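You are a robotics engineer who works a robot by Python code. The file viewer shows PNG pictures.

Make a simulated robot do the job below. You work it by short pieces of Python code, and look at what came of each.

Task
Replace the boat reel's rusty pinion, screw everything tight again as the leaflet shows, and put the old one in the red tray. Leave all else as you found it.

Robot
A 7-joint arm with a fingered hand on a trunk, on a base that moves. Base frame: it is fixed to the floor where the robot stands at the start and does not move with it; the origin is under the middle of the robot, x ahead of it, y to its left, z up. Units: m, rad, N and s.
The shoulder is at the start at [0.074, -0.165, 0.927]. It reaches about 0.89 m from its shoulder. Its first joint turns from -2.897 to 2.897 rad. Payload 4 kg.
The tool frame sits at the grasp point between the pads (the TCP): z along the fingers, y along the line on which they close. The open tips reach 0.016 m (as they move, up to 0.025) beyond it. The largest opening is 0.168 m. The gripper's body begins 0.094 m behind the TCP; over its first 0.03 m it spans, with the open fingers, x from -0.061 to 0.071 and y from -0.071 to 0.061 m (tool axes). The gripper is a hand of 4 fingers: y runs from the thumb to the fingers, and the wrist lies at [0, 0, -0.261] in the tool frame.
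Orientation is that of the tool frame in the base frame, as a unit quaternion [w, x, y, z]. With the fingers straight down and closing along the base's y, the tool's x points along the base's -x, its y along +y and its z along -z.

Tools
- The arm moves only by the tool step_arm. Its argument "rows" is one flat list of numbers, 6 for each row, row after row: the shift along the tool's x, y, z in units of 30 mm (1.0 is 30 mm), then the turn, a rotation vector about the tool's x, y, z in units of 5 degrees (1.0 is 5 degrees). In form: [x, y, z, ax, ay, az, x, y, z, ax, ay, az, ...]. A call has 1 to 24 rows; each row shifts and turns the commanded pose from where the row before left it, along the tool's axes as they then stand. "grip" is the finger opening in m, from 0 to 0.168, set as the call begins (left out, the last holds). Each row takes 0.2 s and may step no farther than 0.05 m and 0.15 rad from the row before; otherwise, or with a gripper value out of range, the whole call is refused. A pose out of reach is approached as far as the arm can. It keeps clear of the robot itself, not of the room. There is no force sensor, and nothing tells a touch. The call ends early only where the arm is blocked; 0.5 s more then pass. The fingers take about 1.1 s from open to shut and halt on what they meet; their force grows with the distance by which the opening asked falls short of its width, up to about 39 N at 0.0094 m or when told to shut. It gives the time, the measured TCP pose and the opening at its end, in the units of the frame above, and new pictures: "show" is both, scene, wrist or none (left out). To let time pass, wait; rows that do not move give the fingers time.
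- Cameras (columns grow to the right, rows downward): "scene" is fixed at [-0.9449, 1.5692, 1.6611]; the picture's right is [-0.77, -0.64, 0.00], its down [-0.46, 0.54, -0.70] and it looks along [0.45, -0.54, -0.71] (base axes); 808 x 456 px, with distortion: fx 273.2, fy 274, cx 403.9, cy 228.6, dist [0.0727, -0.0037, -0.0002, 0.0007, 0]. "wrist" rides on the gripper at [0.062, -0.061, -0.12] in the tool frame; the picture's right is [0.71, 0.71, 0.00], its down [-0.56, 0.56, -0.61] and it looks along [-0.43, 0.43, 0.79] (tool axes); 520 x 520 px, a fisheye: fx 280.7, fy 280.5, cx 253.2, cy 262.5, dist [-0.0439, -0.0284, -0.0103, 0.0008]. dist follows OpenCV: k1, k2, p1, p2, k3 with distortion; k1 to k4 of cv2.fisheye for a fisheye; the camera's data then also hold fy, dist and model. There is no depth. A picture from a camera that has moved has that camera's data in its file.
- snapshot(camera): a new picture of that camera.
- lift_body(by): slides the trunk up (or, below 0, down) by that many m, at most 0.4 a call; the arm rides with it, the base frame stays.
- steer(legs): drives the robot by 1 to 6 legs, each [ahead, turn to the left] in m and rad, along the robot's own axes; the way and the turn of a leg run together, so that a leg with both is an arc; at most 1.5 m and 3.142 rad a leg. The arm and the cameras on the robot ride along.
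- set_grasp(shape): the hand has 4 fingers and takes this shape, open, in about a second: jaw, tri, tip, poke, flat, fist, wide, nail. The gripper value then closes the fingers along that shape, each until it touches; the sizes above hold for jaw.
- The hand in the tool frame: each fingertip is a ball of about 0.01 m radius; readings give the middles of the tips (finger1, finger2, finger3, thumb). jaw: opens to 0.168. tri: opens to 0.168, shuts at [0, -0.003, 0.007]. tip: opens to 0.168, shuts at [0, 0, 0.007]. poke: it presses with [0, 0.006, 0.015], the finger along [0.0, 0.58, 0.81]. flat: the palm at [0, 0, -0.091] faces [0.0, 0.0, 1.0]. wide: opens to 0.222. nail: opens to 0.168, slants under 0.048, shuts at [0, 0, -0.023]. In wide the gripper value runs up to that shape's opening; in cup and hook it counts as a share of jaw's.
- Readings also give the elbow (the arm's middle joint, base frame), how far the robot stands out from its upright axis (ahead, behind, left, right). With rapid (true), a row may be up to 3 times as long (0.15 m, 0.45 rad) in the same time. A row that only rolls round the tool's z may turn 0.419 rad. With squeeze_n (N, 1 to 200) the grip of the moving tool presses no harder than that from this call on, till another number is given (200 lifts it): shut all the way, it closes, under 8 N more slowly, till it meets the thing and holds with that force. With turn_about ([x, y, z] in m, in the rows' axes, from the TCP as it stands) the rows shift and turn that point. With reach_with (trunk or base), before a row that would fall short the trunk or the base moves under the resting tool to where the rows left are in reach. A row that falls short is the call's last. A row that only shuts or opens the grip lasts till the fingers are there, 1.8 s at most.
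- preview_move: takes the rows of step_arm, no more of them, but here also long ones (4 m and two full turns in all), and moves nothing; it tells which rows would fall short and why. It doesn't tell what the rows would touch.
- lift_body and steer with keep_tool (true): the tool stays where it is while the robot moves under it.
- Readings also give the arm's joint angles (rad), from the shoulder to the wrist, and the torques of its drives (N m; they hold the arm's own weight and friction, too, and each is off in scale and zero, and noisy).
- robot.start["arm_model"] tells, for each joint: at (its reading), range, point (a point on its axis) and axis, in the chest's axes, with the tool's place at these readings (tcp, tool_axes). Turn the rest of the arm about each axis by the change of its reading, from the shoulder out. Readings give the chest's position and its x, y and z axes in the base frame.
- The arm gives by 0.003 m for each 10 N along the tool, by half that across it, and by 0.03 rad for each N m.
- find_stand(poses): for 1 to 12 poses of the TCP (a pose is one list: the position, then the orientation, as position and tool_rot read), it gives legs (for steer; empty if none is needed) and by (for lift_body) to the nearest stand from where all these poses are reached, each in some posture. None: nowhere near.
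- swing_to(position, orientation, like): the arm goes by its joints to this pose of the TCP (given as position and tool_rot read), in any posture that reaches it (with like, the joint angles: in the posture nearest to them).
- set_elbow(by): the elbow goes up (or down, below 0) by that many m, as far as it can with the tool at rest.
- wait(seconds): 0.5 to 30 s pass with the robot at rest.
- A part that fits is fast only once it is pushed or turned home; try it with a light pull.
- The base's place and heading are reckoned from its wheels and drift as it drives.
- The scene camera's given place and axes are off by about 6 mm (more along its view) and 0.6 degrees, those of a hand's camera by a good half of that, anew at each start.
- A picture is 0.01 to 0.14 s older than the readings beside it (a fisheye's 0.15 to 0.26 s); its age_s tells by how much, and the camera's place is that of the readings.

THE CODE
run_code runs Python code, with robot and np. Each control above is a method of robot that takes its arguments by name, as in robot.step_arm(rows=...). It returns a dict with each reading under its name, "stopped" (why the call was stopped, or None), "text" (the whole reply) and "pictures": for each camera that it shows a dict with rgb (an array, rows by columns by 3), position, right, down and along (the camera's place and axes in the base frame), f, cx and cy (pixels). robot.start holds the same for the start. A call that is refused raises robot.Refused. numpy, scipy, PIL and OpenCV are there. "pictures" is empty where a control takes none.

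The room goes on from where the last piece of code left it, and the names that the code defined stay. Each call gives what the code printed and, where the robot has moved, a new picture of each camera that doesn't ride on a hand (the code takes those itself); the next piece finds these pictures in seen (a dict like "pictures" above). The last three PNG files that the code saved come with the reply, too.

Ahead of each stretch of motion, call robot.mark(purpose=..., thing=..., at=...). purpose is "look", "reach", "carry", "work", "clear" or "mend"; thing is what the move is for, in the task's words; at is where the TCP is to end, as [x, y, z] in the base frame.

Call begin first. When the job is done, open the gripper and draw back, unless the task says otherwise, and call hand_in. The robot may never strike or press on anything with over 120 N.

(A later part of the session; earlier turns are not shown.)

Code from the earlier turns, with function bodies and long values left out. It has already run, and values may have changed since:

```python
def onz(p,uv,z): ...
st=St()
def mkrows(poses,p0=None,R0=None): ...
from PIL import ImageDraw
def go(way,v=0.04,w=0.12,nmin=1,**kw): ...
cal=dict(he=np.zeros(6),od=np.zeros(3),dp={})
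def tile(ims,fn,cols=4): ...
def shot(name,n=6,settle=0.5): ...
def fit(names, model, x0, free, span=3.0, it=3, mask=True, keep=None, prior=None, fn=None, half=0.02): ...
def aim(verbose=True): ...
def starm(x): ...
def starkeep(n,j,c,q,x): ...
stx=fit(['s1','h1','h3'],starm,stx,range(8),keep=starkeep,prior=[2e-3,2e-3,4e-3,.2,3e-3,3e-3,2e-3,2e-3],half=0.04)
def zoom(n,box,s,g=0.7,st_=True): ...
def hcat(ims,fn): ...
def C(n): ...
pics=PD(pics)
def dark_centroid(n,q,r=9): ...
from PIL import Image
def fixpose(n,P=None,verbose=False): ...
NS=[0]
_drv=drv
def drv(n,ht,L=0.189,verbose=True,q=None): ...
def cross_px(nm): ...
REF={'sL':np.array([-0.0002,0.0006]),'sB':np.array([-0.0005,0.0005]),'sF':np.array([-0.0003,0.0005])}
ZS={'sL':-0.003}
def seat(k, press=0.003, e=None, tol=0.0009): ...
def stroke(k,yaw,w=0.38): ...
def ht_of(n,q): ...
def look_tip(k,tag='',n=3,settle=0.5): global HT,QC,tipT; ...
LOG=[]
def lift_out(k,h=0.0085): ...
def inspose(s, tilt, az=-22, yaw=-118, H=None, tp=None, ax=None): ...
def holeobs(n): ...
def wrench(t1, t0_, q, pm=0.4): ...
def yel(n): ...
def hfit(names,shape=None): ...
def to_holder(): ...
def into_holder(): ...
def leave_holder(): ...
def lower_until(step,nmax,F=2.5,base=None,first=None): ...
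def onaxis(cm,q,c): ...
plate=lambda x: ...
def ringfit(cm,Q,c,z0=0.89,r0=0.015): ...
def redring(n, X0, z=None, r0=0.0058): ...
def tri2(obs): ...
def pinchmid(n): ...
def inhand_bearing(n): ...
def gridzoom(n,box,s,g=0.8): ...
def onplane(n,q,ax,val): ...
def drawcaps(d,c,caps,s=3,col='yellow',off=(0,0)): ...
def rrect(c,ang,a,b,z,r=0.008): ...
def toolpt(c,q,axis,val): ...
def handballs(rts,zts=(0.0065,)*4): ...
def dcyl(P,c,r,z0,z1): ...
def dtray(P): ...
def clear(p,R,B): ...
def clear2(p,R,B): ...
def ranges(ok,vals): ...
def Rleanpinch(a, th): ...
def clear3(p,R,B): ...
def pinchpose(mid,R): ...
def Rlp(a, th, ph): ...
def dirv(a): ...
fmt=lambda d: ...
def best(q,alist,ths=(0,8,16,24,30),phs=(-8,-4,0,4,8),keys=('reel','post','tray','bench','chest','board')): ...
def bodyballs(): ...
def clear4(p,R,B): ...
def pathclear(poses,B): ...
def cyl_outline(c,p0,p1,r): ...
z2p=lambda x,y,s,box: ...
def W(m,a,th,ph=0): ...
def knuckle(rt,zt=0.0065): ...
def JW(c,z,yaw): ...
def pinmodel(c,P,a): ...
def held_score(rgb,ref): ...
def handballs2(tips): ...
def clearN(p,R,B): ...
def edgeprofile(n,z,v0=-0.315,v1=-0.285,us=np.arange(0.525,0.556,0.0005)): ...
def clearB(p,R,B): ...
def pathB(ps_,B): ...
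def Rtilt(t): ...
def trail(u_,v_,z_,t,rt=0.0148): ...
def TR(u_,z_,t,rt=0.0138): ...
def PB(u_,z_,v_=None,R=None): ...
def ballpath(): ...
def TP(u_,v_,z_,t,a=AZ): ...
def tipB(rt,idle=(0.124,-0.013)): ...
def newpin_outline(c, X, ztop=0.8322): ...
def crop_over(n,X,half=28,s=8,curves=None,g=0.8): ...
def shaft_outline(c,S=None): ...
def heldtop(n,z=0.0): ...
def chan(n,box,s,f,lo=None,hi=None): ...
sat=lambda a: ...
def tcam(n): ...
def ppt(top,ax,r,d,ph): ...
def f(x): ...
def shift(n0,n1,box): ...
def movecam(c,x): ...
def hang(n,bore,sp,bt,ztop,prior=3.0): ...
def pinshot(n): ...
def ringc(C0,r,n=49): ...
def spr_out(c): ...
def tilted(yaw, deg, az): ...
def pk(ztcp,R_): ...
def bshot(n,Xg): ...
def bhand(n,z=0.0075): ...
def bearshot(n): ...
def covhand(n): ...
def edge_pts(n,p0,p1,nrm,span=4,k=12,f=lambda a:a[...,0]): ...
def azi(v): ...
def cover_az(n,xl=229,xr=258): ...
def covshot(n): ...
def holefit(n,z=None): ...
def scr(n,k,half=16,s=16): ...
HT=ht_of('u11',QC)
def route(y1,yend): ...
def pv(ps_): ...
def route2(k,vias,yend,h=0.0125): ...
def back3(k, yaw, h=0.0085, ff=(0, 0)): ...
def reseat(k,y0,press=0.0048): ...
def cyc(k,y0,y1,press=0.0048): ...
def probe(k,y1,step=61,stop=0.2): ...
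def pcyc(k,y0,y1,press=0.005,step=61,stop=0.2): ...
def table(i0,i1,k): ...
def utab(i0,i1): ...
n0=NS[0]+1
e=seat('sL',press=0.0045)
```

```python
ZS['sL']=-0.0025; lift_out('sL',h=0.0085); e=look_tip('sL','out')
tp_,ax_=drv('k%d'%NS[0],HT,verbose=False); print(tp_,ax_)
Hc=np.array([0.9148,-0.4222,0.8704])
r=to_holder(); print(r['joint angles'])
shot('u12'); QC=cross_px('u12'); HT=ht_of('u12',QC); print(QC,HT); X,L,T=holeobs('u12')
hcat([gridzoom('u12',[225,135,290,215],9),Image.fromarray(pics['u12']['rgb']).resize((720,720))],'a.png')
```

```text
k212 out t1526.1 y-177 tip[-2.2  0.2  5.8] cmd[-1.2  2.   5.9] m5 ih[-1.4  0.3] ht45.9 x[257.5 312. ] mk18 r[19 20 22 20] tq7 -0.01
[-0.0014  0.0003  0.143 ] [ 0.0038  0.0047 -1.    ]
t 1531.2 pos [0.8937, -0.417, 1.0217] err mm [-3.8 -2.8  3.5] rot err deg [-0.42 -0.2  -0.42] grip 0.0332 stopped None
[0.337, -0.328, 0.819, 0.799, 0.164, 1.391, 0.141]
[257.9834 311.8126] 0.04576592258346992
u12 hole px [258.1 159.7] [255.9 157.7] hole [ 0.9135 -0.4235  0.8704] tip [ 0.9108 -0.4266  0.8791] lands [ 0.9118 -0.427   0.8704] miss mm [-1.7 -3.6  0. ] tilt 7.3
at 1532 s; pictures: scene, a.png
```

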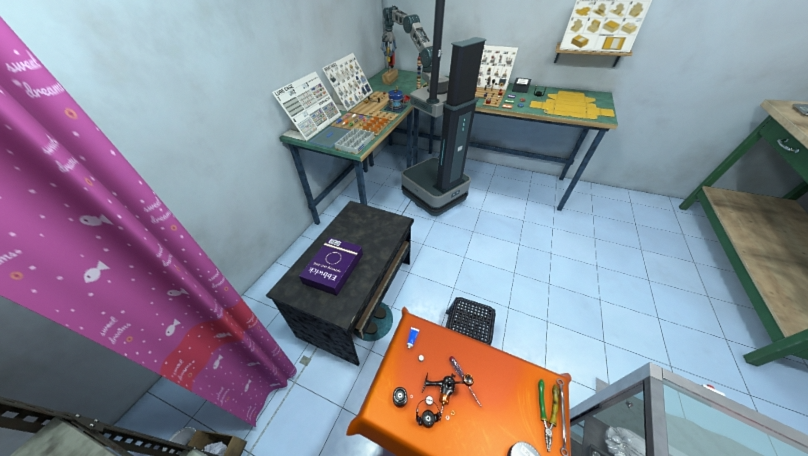

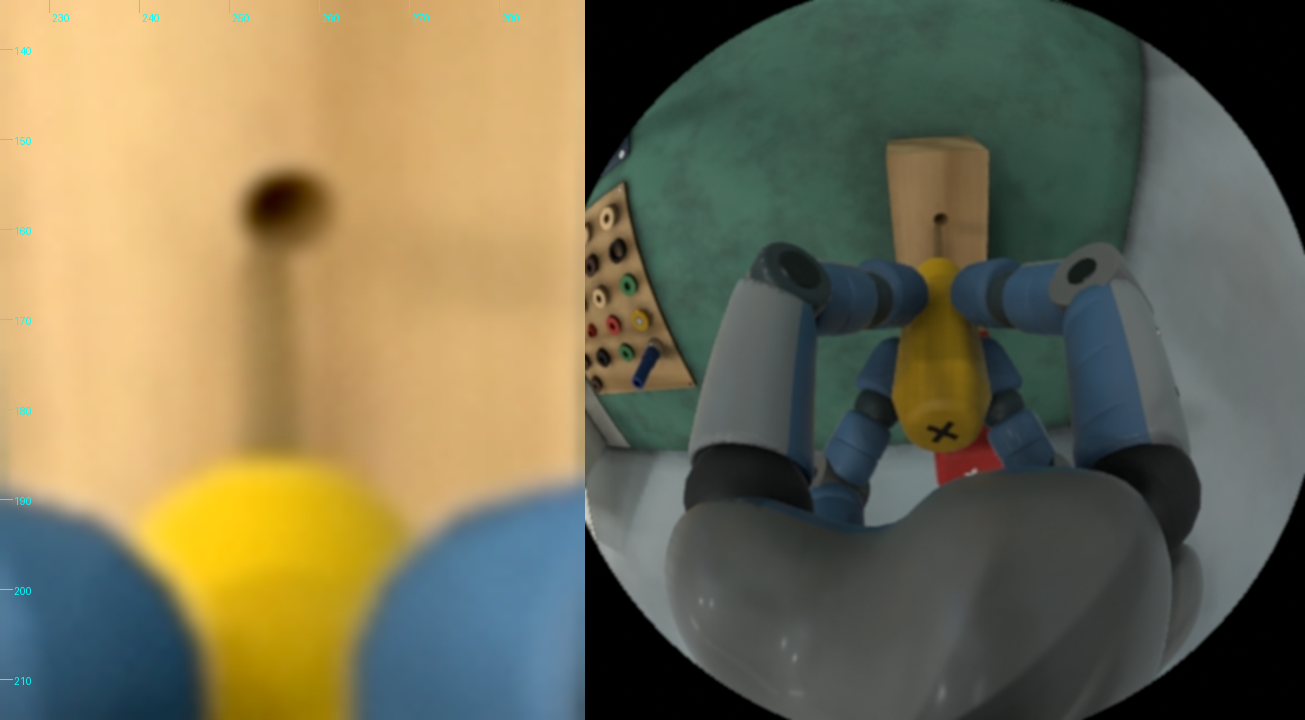

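```python
tp_,ax_=drv('u12',HT,verbose=False); aim(True)
T_=st.p+st.R@tp_; A_=st.R@ax_; land=T_+A_*(0.8704-T[2])/A_[2]; Hc=land-(L-X); print(land,Hc); Hc[2]=0.8704+(T_[2]-T[2])*0.5
r=go([inspose(-0.005,6.8,H=Hc)],v=0.004,quiet=True)
shot('u13'); X,L,T=holeobs('u13')
if np.linalg.norm((L-X)[:2])<0.0022:
    Hc[:2]-=0.7*(L-X)[:2]; print(into_holder())
    shot('u14'); hcat([gridzoom('u13',[225,135,290,215],9),Image.fromarray(pics['u14']['rgb']).resize((720,720))],'a.png')
```

```text
aim-tracked mm [-3.  -2.7  2.4]
[ 0.9121 -0.425   0.8698] [ 0.9138 -0.4214  0.8698]
u13 hole px [254.7 163.6] [253.2 160.7] hole [ 0.9139 -0.4223  0.8704] tip [ 0.9138 -0.4229  0.8753] lands [ 0.9144 -0.4231  0.8704] miss mm [ 0.5 -0.8  0. ] tilt 7.3
lag 1.1 [-25.6, -6.4]
STOPPED clock: 1535.6
position: [0.9073, -0.4196, 0.9961]
tool_rot: [0.037, 0.858, 0.512, 0.031]
grip_width: 0.0345
shape: jaw
fingertips: [[0.0193, -0.0005, 0.0038], [-0.0002, 0.0209, 0.004], [-0.0219, 0.0002, 0.0048], [-0.0001, -0.0204, 0.0031]]
joint angles: [0.255, -0.208, 0.976, 0.595, 0.103, 1.475, 0.162]
joint torques: [-1.9, -1.14, -27.18, -6.78, -0.48, -0.25, 0.1]
elbow: [0.6091, -0.3356, 1.2207]
joints allow a turn about the tool's z of: [3.316, -3.142]
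trunk travel left (down, up): [-0.589, 0.001]
robot x, y, heading: [0.1681, -0.2015, -0.18]
stands out: [0.836, 0.26, 0.267, 0.267]
chest position: [0.1673, -0.2025, 1.1033]
chest axes: [[0.9833, -0.1821, 0.0004], [0.1821, 0.9833, 0.0004], [-0.0005, -0.0004, 1.0]]
stopped in row 5: the arm was blocked; the commanded pose is now the measured one
[-1.9, -1.14, -27.18, -6.78, -0.48, -0.25, 0.1]
True
at 1536 s; pictures: scene, a.png
```

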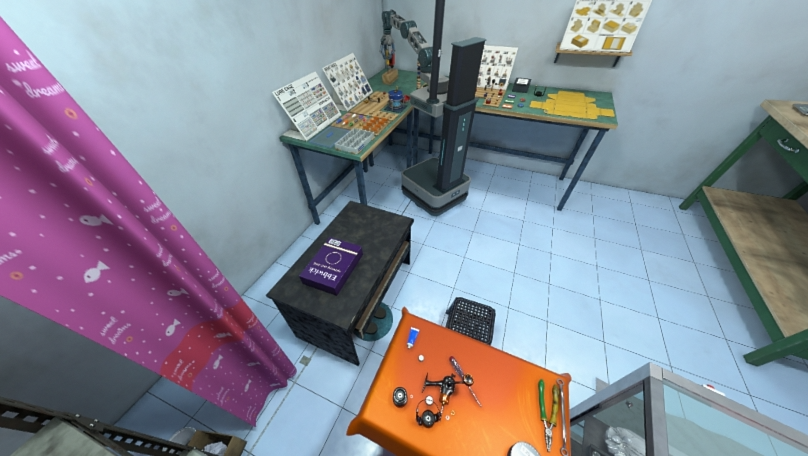

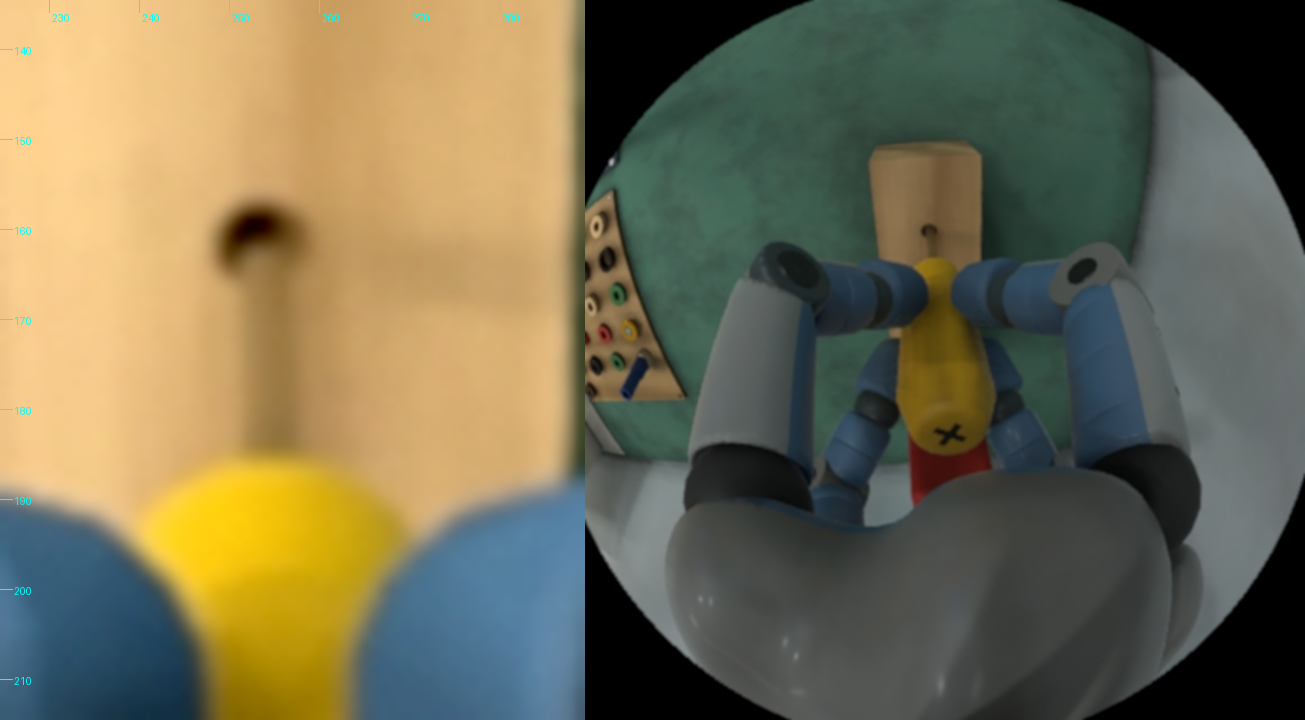

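```python
QC=dark_centroid('u14',dark_centroid('u14',np.array([263.,313.5]),r=8),r=8); HT=ht_of('u14',QC); tpn,axn=drv('u14',HT,verbose=False); c=C('u14')
T=c['tcp']+c['Rt']@tpn; A=c['Rt']@axn; print('QC',QC,'HT',HT,'in hand',tpn,axn,'tip',T,'mouth',T+A*(0.8704-T[2])/A[2],'tilt',np.degrees(np.arccos(A[2])),azi(-A))
print(wrench(st.last['joint torques'],np.array(pics['u13']['last']['joint torques']),st.last['joint angles'],pm=0.6))
for n,ht,q in (('u3',0.05,None),('u7',0.0345,np.array([257.8,291.3])),('u11',0.0351,np.array([257.1,292.65])),('u10',0.0362,np.array([251.6,295.9]))):
    if q is None: q=dark_centroid(n,dark_centroid(n,np.array([256.,314.]),r=9),r=8); ht=ht_of(n,q)
    c=C(n); tp,a=_drv(n,ht,0.189,False,q); T=c['tcp']+c['Rt']@tp; A=c['Rt']@a; print(n,'tip',np.round(T,4),'mouth',np.round(T+A*(0.8704-T[2])/A[2],4),'tilt',np.degrees(np.arccos(A[2])).round(1),round(azi(-A)))
hcat([gridzoom('u14',[215,135,290,215],9),gridzoom('u14',[190,230,330,350],6)],'a.png')
for s_,t_ in ((0.017,3.0),(0.017,4.0),(0.025,2.5),(0.025,3.2),(0.04,1.5),(0.04,2.2),(0.063,1.0)):
    p_,R_=inspose(s_,t_,H=np.array([0.9128,-0.4222,0.8704])); print(s_,t_,np.round(p_,4),robot.preview_move(rows=mkrows([(p_,R_)]))['text'][:90])
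```

```text
QC [263.1769 313.5948] HT 0.045986341282077306 in hand [-0.0043 -0.0046  0.1428] [ 0.0241  0.0432 -0.9988] tip [ 0.9155 -0.4249  0.8556] mouth [ 0.9149 -0.4243  0.8704] tilt 3.1355650165554807 -40.23709508081847
(array([-4.16,  1.39,  0.39, -0.9 , -1.04, -0.07]), array([1.95, 0.65, 0.67, 0.44, 0.56, 0.05]))
u3 tip [ 0.9163 -0.424   0.8137] mouth [ 0.9137 -0.4233  0.8704] tilt 2.7 -15
u7 tip [ 0.916  -0.4247  0.8076] mouth [ 0.9133 -0.4234  0.8704] tilt 2.7 -27
u11 tip [ 0.9152 -0.4245  0.8064] mouth [ 0.9128 -0.4238  0.8704] tilt 2.3 -16
u10 tip [ 0.9151 -0.4247  0.8072] mouth [ 0.9125 -0.4229  0.8704] tilt 2.8 -33
0.017 3.0 [ 0.906  -0.4184  0.9964] every row is in reach
fingertips at the last pose, as now bent (base frame): [[0.917, -0.3
0.017 4.0 [ 0.904  -0.4176  0.9962] every row is in reach
fingertips at the last pose, as now bent (base frame): [[0.915, -0.3
0.025 2.5 [ 0.9074 -0.419   0.9885] every row is in reach
fingertips at the last pose, as now bent (base frame): [[0.919, -0.3
0.025 3.2 [ 0.906  -0.4184  0.9884] every row is in reach
fingertips at the last pose, as now bent (base frame): [[0.917, -0.3
0.04 1.5 [ 0.9096 -0.4199  0.9736] every row is in reach
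fingertips at the last pose, as now bent (base frame): [[0.921, -0.4
0.04 2.2 [ 0.9085 -0.4194  0.9735] every row is in reach
fingertips at the last pose, as now bent (base frame): [[0.92, -0.4,
0.063 1.0 [ 0.9109 -0.4204  0.9506] every row is in reach
fingertips at the last pose, as now bent (base frame): [[0.922, -0.4
at 1536 s; pictures: scene, a.png
```

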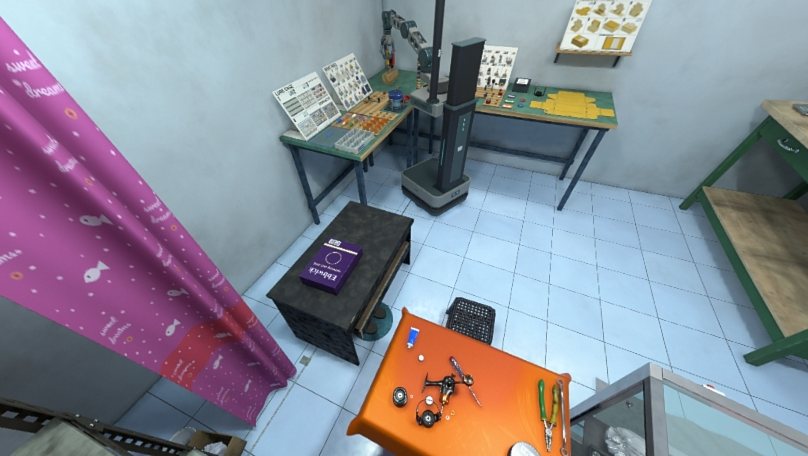

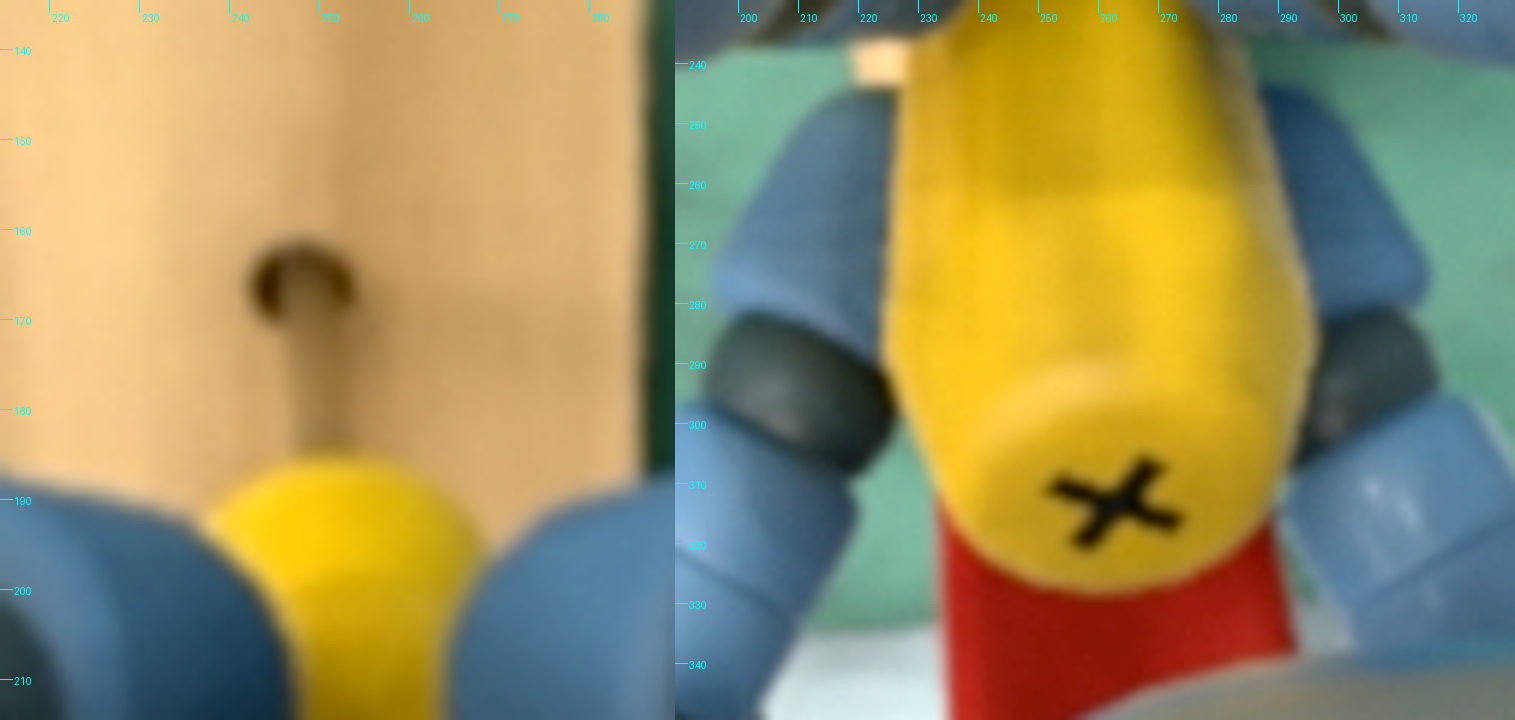

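```python
robot.mark(purpose='mend',thing='screwdriver in its holder',at=[0.911,-0.42,0.951])
aim(True); c=C('u14'); offc=st.p-c['tcp']; print('cmd-true',offc*1000)
Hm=np.array([0.9133,-0.4232,0.8704])+offc; tp_,ax_=tpn,axn
for s_,t_ in ((0.0135,2.2),(0.019,1.8),(0.026,1.6)):
    r=go([inspose(s_,t_,H=Hm)],v=0.004,w=0.012,quiet=True); lag=r['position'][2]-st.p[2]; print(s_,np.round(st.p,4),r['position'],'lag',round(lag*1000,1),r['joint torques'],r['stopped'])
    if lag>0.003 or r['stopped']: break
shot('u15'); QC=cross_px('u15'); HT=ht_of('u15',QC); tpn,axn=drv('u15',HT,verbose=False); c=C('u15')
T=c['tcp']+c['Rt']@tpn; A=c['Rt']@axn; print('QC',QC,'HT',HT,'in hand',tpn,'tip',T,'mouth',T+A*(0.8704-T[2])/A[2],'tilt',np.degrees(np.arccos(A[2])),azi(-A))
hcat([gridzoom('u15',[215,135,290,215],9),Image.fromarray(pics['u15']['rgb']).resize((720,720))],'a.png')
```

```text
aim-tracked mm [2.4 2.4 1.8]
cmd-true [ 1.1155  1.0666 -0.2861]
0.0135 [ 0.9088 -0.4187  0.9994] [0.9072, -0.4192, 0.9994] lag 0.0 [-0.05, -0.99, -28.06, -6.78, -0.06, -0.16, -0.01] None
0.019 [ 0.9098 -0.4191  0.9939] [0.9086, -0.4196, 0.9929] lag -1.0 [-0.75, 0.04, -27.64, -7.14, -0.1, -0.15, 0.04] None
0.026 [ 0.9104 -0.4194  0.9869] [0.9095, -0.4199, 0.9854] lag -1.5 [-0.62, 0.66, -27.92, -7.12, 0.03, -0.14, -0.05] None
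QC [262.7397 313.206 ] HT 0.045970472275457155 in hand [-0.0043 -0.0037  0.1428] tip [ 0.915  -0.4238  0.843 ] mouth [ 0.9141 -0.4233  0.8704] tilt 2.2125232805536235 -23.549182889299434
at 1539 s; pictures: scene, a.png
```

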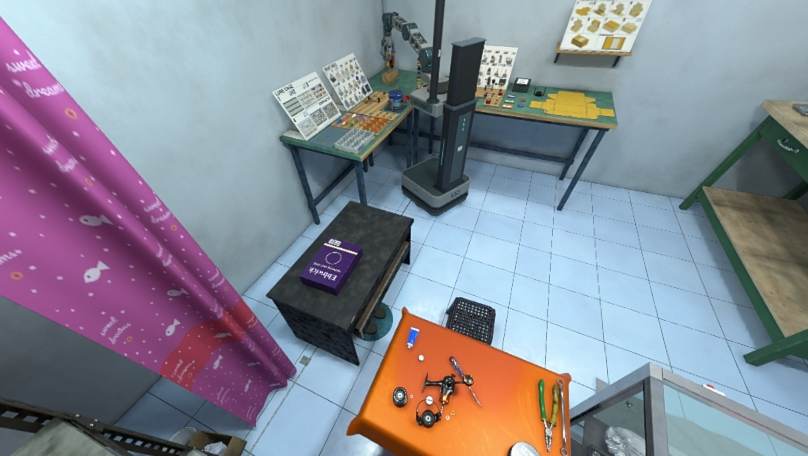

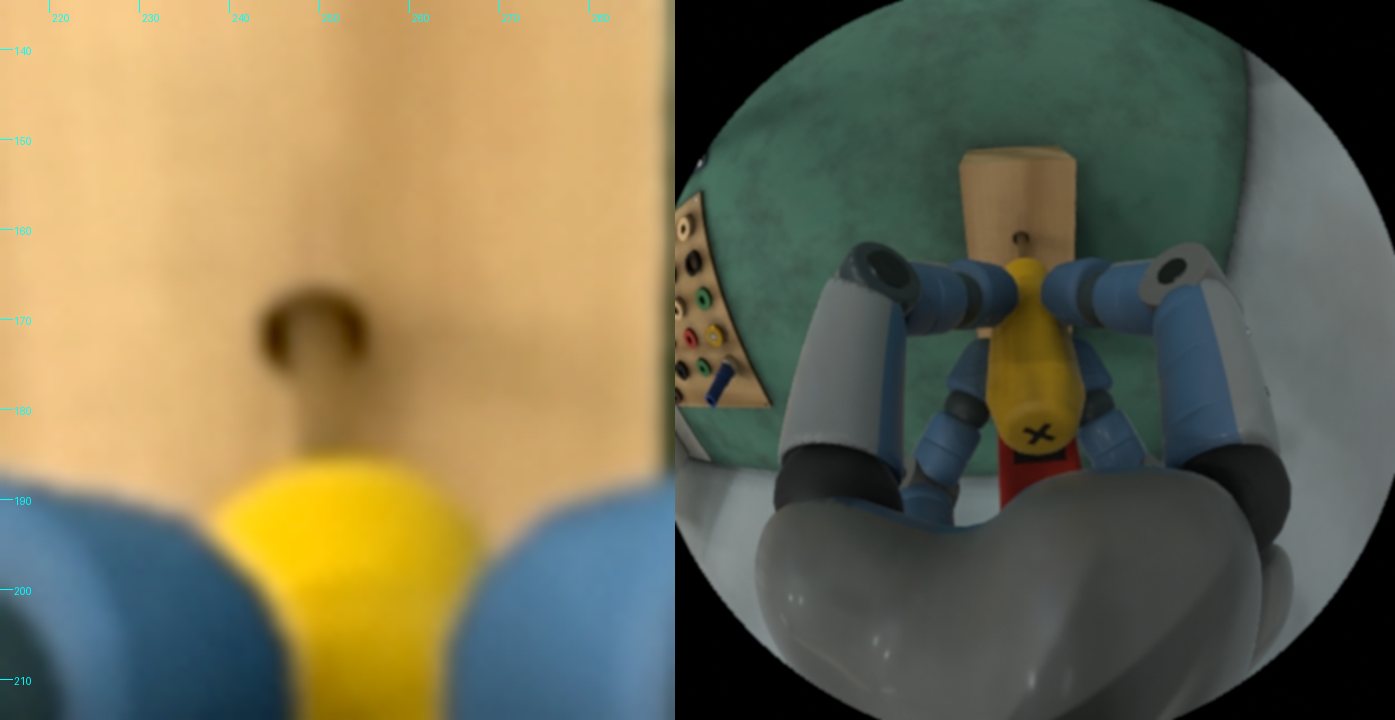

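```python
robot.mark(purpose='carry',thing='screwdriver to its holder',at=[0.911,-0.42,0.951])
Hm[0]-=0.0004; tp_,ax_=tpn,axn
for s_,t_ in ((0.043,1.3),(0.0605,1.1)):
    r=go([inspose(s_,t_,H=Hm)],v=0.006,w=0.012,quiet=True); lag=r['position'][2]-st.p[2]; print(s_,np.round(st.p,4),r['position'],'lag',round(lag*1000,1),r['joint torques'],r['stopped'])
    if lag>0.003 or r['stopped']: break
shot('u16'); QC=cross_px('u16'); HT=ht_of('u16',QC); tpn,axn=drv('u16',HT,verbose=False); c=C('u16')
T=c['tcp']+c['Rt']@tpn; A=c['Rt']@axn; print('QC',QC,'HT',HT,'in hand',tpn,'tip',T,'mouth',T+A*(0.8704-T[2])/A[2],'tilt',np.degrees(np.arccos(A[2])),azi(-A),'top',T+A*0.189)
Image.fromarray(pics['u16']['rgb']).resize((720,720)).save('a.png')
```

```text
0.043 [ 0.9109 -0.4198  0.97  ] [0.9103, -0.4206, 0.9687] lag -1.3 [0.29, -0.89, -28.22, -6.58, 0.0, -0.23, -0.02] None
0.0605 [ 0.9115 -0.42    0.9525] [0.9127, -0.4203, 0.9526] lag 0.1 [-0.68, -0.23, -28.19, -7.04, -0.02, -0.08, -0.03] None
QC [263.0589 312.8564] HT 0.04644036847073497 in hand [-0.0047 -0.0033  0.1424] tip [ 0.916  -0.4246  0.8103] mouth [ 0.9147 -0.4237  0.8704] tilt 1.5114462463897185 -37.17921696923711 top [ 0.912  -0.4216  0.9992]
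at 1542 s; pictures: scene, a.png
```

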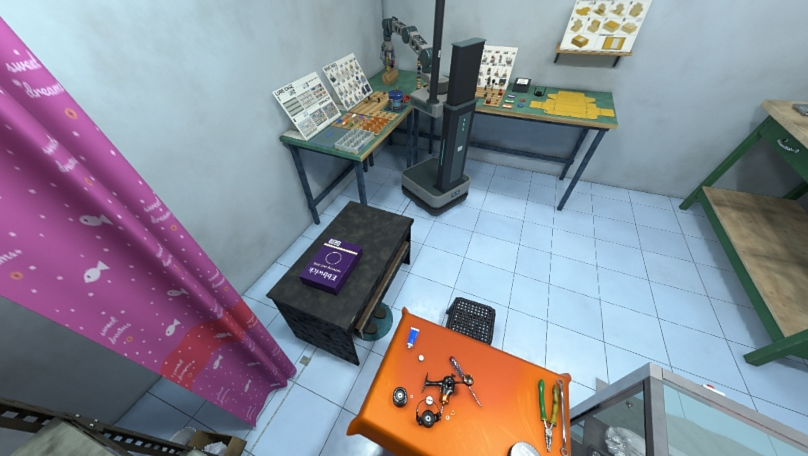

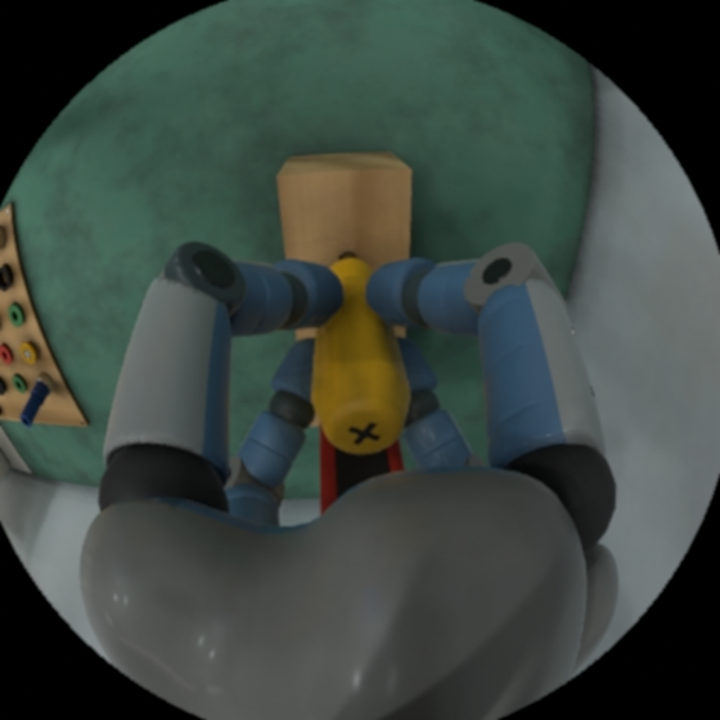

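```python
r=leave_holder(); print(r['position'],r['stopped'],r['grip_width'])
shot('u17'); q=dark_centroid('u17',dark_centroid('u17',np.array([259.,212.]),r=8),r=6); print(q,onz(C('u17'),q,0.996))
Image.fromarray(pics['u17']['rgb']).resize((720,720)).save('a.png')
```

```text
[0.8984, -0.4145, 1.029] None 0.0656
[258.7825 219.0754] [ 0.9084 -0.4205  0.996 ]
at 1545 s; pictures: scene, a.png
```

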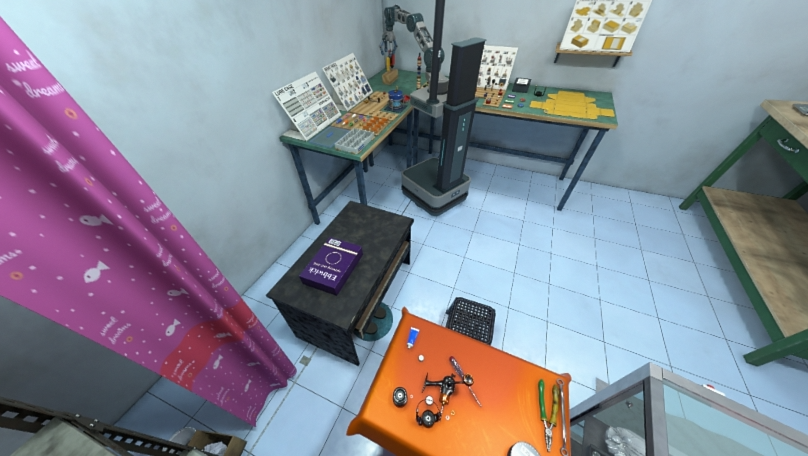

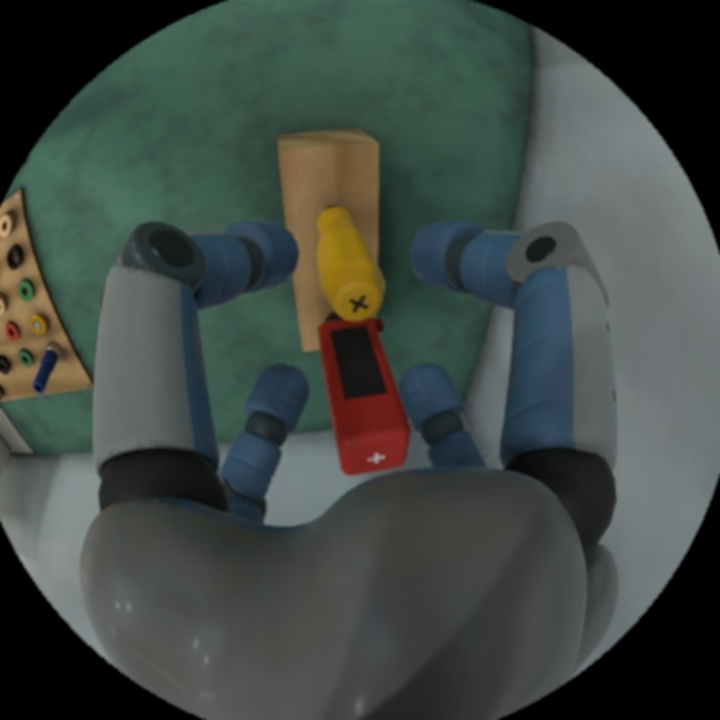

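```python
print('stx',stx)
for i in range(1,18):
    n='s%d'%i; p=pics[n]; l=p['last']; R_=p['cmd'][1]; print(n,l['clock'],np.round(p['cmd'][0],4),np.round(C(n)['tcp'],4),'yaw',round(np.degrees(np.arctan2(R_[1,1],R_[0,1]))-90,1),l['shape'],l['grip_width'],l['fingertips'][1],l['fingertips'][3],'q7',l['joint angles'][6],'tq7',l['joint torques'][6],l['robot x, y, heading'],l['trunk travel left (down, up)'])
def cr(n,box=(150,130,370,350),s=2.2): 
    im=zoom(n,box,s,g=0.85); ImageDraw.Draw(im).text((4,4),n,fill='yellow'); return im
tile([cr('s%d'%i) for i in range(1,9)],'a.png',4); tile([cr('s%d'%i) for i in range(9,18)],'b.png',4)
```

```text
stx [ 0.5018 -0.0796  0.9303 -1.2723  0.0259 -0.      0.0028  0.0062]
s1 152.2 [ 0.5016 -0.0797  0.98  ] [ 0.5009 -0.0816  0.9805] yaw -160.0 tip 0.1289 [0.0001, 0.0746, 0.0071] [0.0003, -0.0744, 0.0074] q7 2.271 tq7 -0.05 [0.1705, -0.2026, -0.192] [-0.59, 0.0]
s2 154.6 [ 0.5017 -0.0797  0.9395] [ 0.5008 -0.0802  0.9396] yaw -162.9 tip 0.0745 [-0.0005, 0.047, 0.0068] [-0.0003, -0.0469, 0.0067] q7 2.327 tq7 -0.02 [0.1705, -0.2026, -0.192] [-0.59, 0.0]
s3 157.7 [ 0.5017 -0.0797  0.9395] [ 0.502  -0.0828  0.9394] yaw -162.9 tip 0.04 [-0.0002, 0.0298, 0.0062] [0.0007, -0.0231, 0.0042] q7 2.325 tq7 -0.04 [0.1705, -0.2026, -0.192] [-0.59, 0.0]
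s4 161.5 [ 0.5072 -0.0798  0.9395] [ 0.5056 -0.0747  0.9423] yaw -90.9 tip 0.0277 [-0.0001, 0.0126, 0.0016] [-0.0006, -0.02, 0.0038] q7 1.058 tq7 -0.06 [0.1705, -0.2026, -0.192] [-0.59, 0.0]
s5 165.8 [ 0.502  -0.0727  0.9385] [ 0.5026 -0.0734  0.9385] yaw -92.1 tip 0.0184 [0.0006, 0.0192, 0.006] [-0.0004, -0.0191, 0.0075] q7 1.098 tq7 0.03 [0.1705, -0.2026, -0.192] [-0.59, 0.0]
s6 168.6 [ 0.4959 -0.0764  0.9382] [ 0.5002 -0.0783  0.9388] yaw -257.2 tip 0.0184 [-0.0003, 0.0194, 0.0074] [-0.0001, -0.0171, 0.005] q7 -0.122 tq7 -0.45 [0.1706, -0.2026, -0.192] [-0.59, 0.0]
s7 170.4 [ 0.4953 -0.0776  0.9382] [ 0.4956 -0.0777  0.9377] yaw -20.6 tip 0.0502 [-0.0004, 0.0351, 0.0069] [0.0002, -0.0348, 0.0069] q7 -0.134 tq7 0.01 [0.1705, -0.2026, -0.192] [-0.59, 0.0]
s8 185.7 [ 0.4952 -0.0771  0.9405] [ 0.4973 -0.0731  0.9413] yaw -22.1 tip 0.0238 [0.0002, 0.0142, 0.0075] [-0.0004, -0.024, 0.0035] q7 -0.138 tq7 -0.01 [0.1705, -0.2026, -0.192] [-0.576, 0.014]
s9 189.4 [ 0.502  -0.0878  0.9435] [ 0.5001 -0.0886  0.9426] yaw -238.1 tip 0.0217 [0.0003, 0.0121, 0.0072] [0.0004, -0.0236, 0.0051] q7 -2.672 tq7 -0.01 [0.1705, -0.2026, -0.192] [-0.576, 0.014]
s10 197.2 [ 0.5775 -0.0237  0.9416] [ 0.577  -0.0233  0.9407] yaw -238.1 tip 0.1199 [0.0001, 0.0672, 0.007] [-0.0004, -0.0705, 0.0067] q7 -2.756 tq7 0.03 [0.1705, -0.2026, -0.192] [-0.576, 0.014]
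s11 205.9 [ 0.5759 -0.0247  0.9435] [ 0.5751 -0.0255  0.9436] yaw -238.1 tip 0.1204 [-0.0005, 0.0684, 0.0073] [-0.0004, -0.0705, 0.0067] q7 -2.756 tq7 -0.02 [0.1705, -0.2026, -0.192] [-0.576, 0.014]
s12 213.6 [ 0.5773 -0.0246  0.9453] [ 0.5773 -0.0239  0.9446] yaw -238.1 tip 0.1207 [-0.0005, 0.0684, 0.0073] [-0.0004, -0.0705, 0.0067] q7 -2.759 tq7 -0.03 [0.1705, -0.2026, -0.192] [-0.576, 0.014]
s13 220.3 [ 0.5016 -0.0867  0.9385] [ 0.5012 -0.0862  0.9387] yaw 83.3 tip 0.0226 [0.0004, 0.019, 0.0059] [0.0002, -0.0194, 0.006] q7 -1.995 tq7 0.01 [0.1705, -0.2026, -0.192] [-0.573, 0.017]
s14 223.2 [ 0.5016 -0.0867  0.9785] [ 0.5004 -0.0862  0.9789] yaw 83.3 tip 0.0225 [0.0004, 0.019, 0.0059] [-0.0002, -0.019, 0.0057] q7 -1.991 tq7 -0.01 [0.1705, -0.2026, -0.192] [-0.573, 0.017]
s15 228.1 [0.7121 0.0437 0.8365] [0.7128 0.0428 0.8371] yaw -42.8 tip 0.0225 [0.0004, 0.019, 0.0059] [-0.0002, -0.019, 0.0057] q7 -0.073 tq7 -0.03 [0.1705, -0.2026, -0.192] [-0.573, 0.017]
s16 230.1 [0.7115 0.0446 0.8258] [0.712  0.0442 0.8268] yaw -42.8 tip 0.021 [0.0001, 0.019, 0.0073] [-0.0002, -0.019, 0.0057] q7 -0.07 tq7 0.01 [0.1705, -0.2026, -0.192] [-0.573, 0.017]
s17 232.0 [0.7115 0.0446 0.8258] [0.7108 0.044  0.8264] yaw -42.8 tip 0.0404 [0.0004, 0.0311, 0.0071] [-0.0004, -0.03, 0.0082] q7 -0.07 tq7 -0.03 [0.1705, -0.2026, -0.192] [-0.573, 0.017]
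at 1545 s; pictures: a.png, b.png
```

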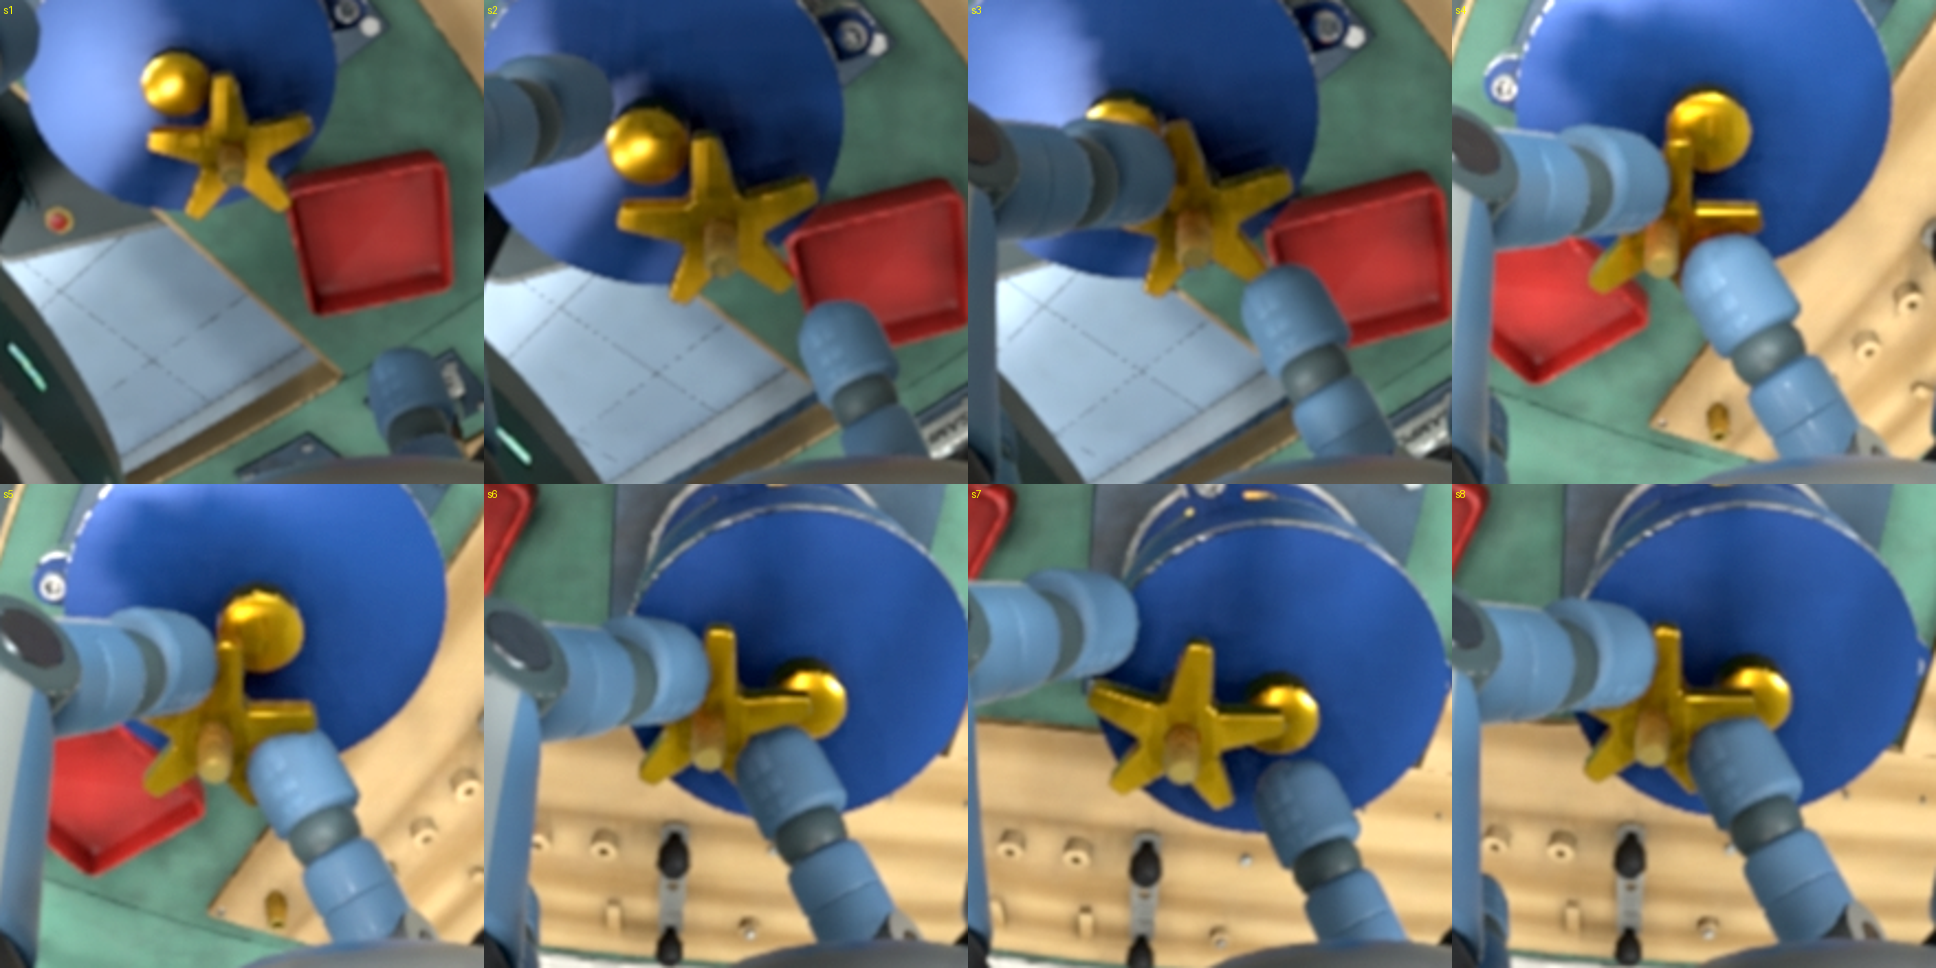

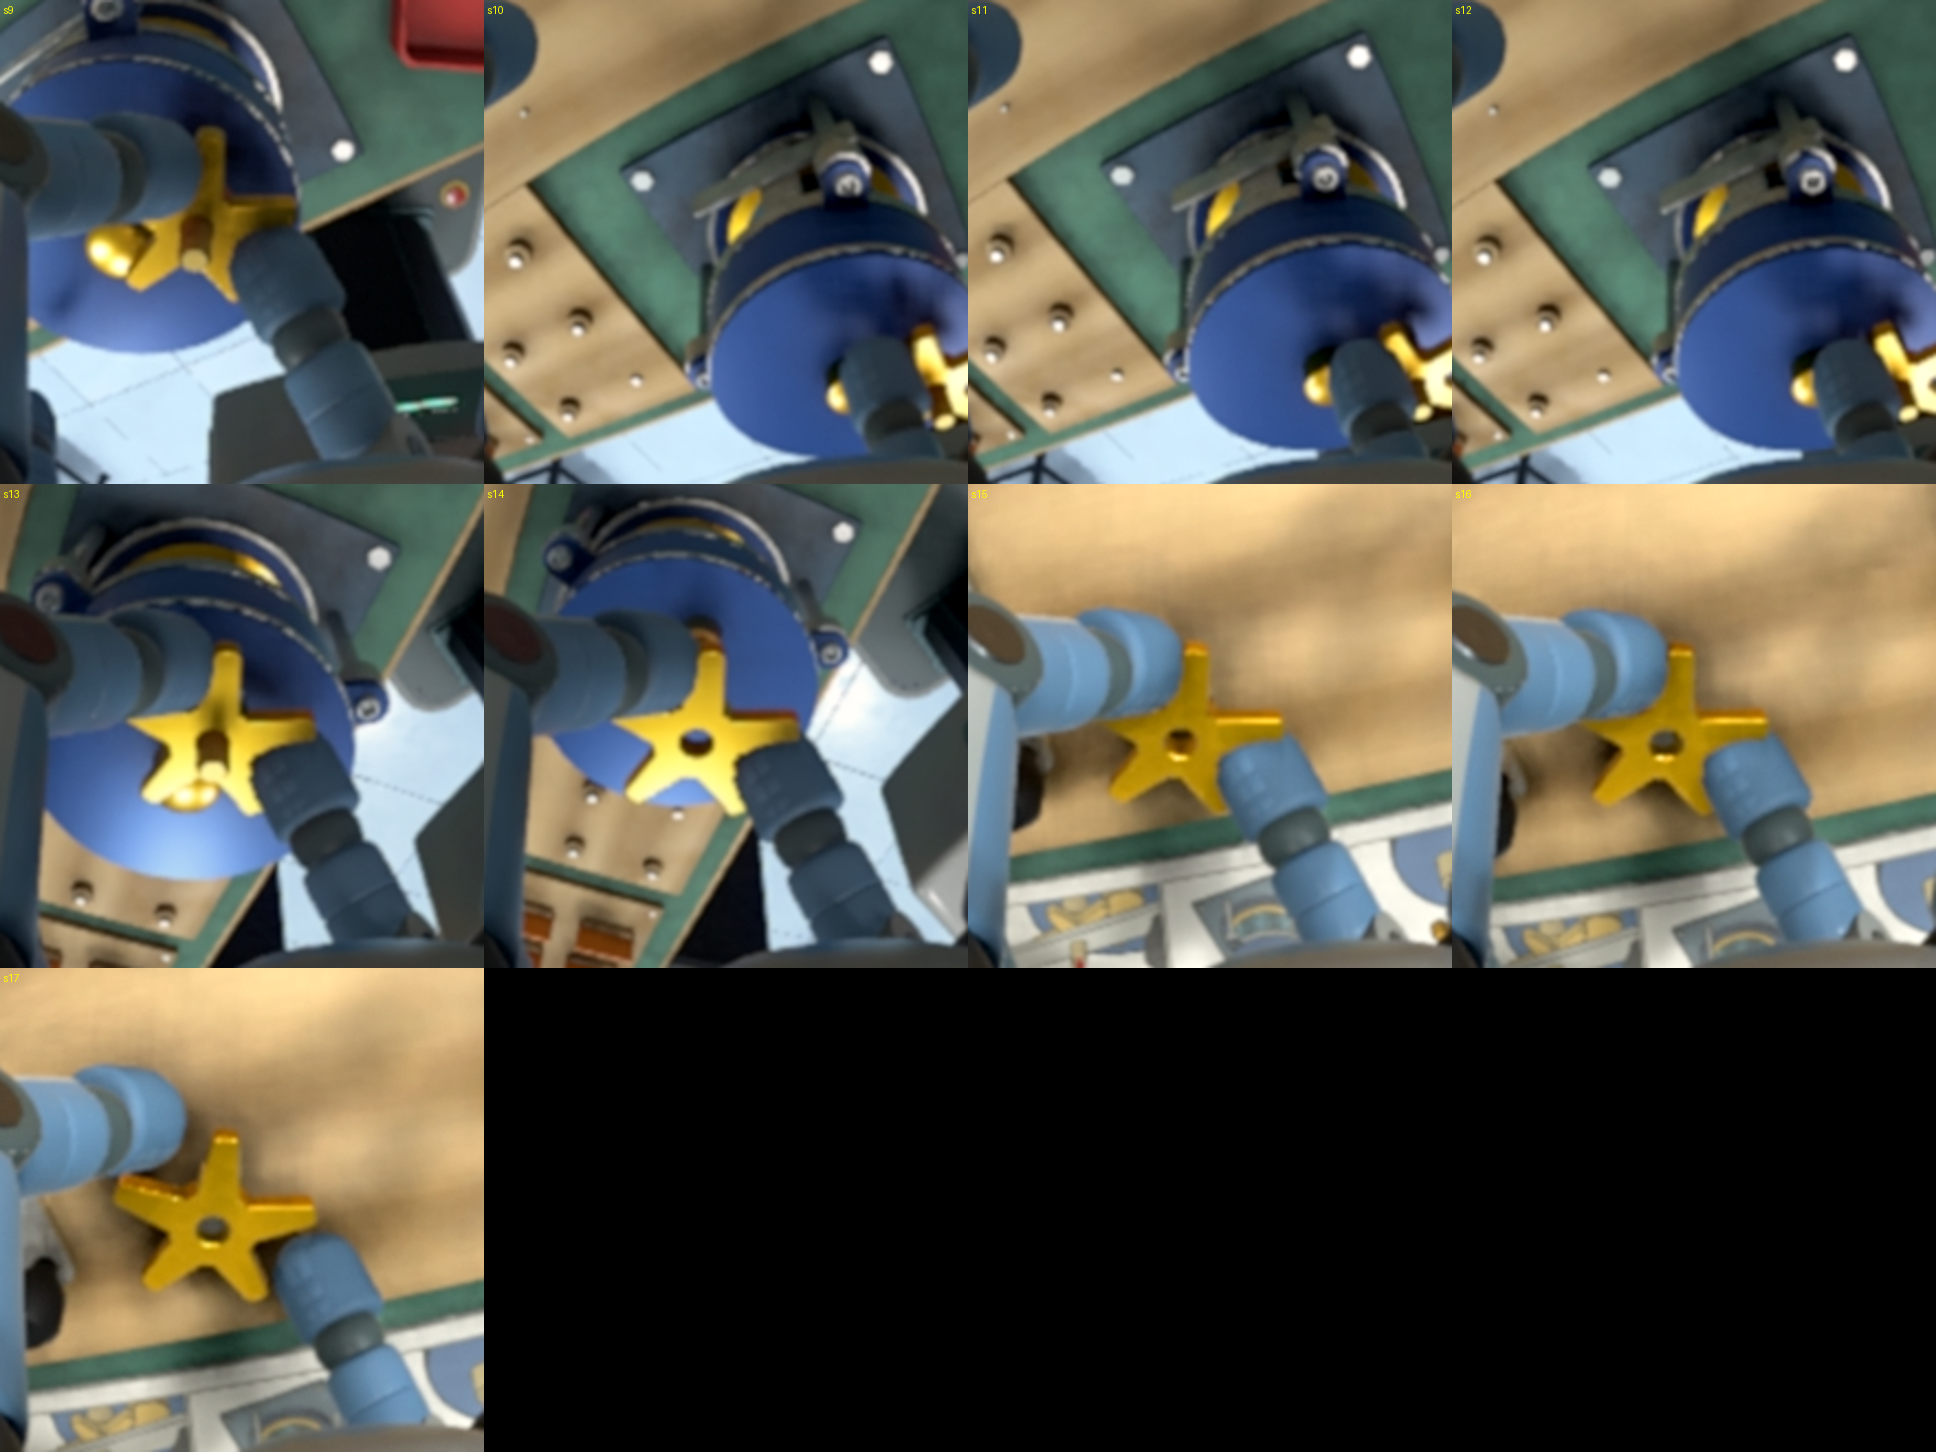

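```python
for n in ('x11','k182','k128','w5','x4'):
    if n not in cal['dp']: fixpose(n)
xs=stx.copy(); xs[:3]=[0.7126,0.0475,0.8225]; xs[3]=np.radians(-42.8)
for names in (['x1'],['x11'],['k128'],['x4'],['x1','x11','k128','x4','k131']):
    x=fit(names,starm,xs,[0,1,3] if len(names)==1 else [0,1,2,3],keep=starkeep,half=0.04,span=5,fn='a.png'); print(names,np.round(x[:3],4),round(np.degrees(x[3]),1),round(fit.rms,2))
SX=x.copy()
for n in ('s13','s14','s15','s16','s17'):
    c=C(n); x0=stx.copy(); x0[:3]=c['tcp']+c['Rt']@np.array([-0.0068,0,0.004]); x0[3]=np.radians(azi(-c['Rt'][:,0])); x=fit([n],starm,x0,[0,1,2,3],keep=starkeep,half=0.04,span=4); print(n,np.round((x[:3]-c['tcp'])@c['Rt']*1000,1),round(np.degrees(x[3])-azi(-c['Rt'][:,0]),1),np.round(x[:3],4))
```

```text
['x1'] [0.7118 0.0494 0.8225] -41.3 0.27
['x11'] [0.712  0.0477 0.8225] -40.7 0.16
['k128'] [0.7114 0.0472 0.8225] -40.6 0.22
['x4'] [0.7122 0.0476 0.8225] -40.6 0.13
['x1', 'x11', 'k128', 'x4', 'k131'] [0.7125 0.0478 0.8208] -41.0 0.35
s13 [-7.7  0.8  5.7] 0.7 [ 0.5012 -0.0785  0.9329]
s14 [-8.2  1.2  7.1] 0.4 [ 0.5002 -0.078   0.9718]
s15 [-7.9  0.5  6.3] 0.3 [0.7189 0.0378 0.8308]
s16 [-6.6 -0.2  3.7] 1.2 [0.7166 0.0396 0.8232]
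s17 [-7.5  0.4  4.1] 1.2 [0.7166 0.0392 0.8223]
at 1545 s; pictures: a.png
```

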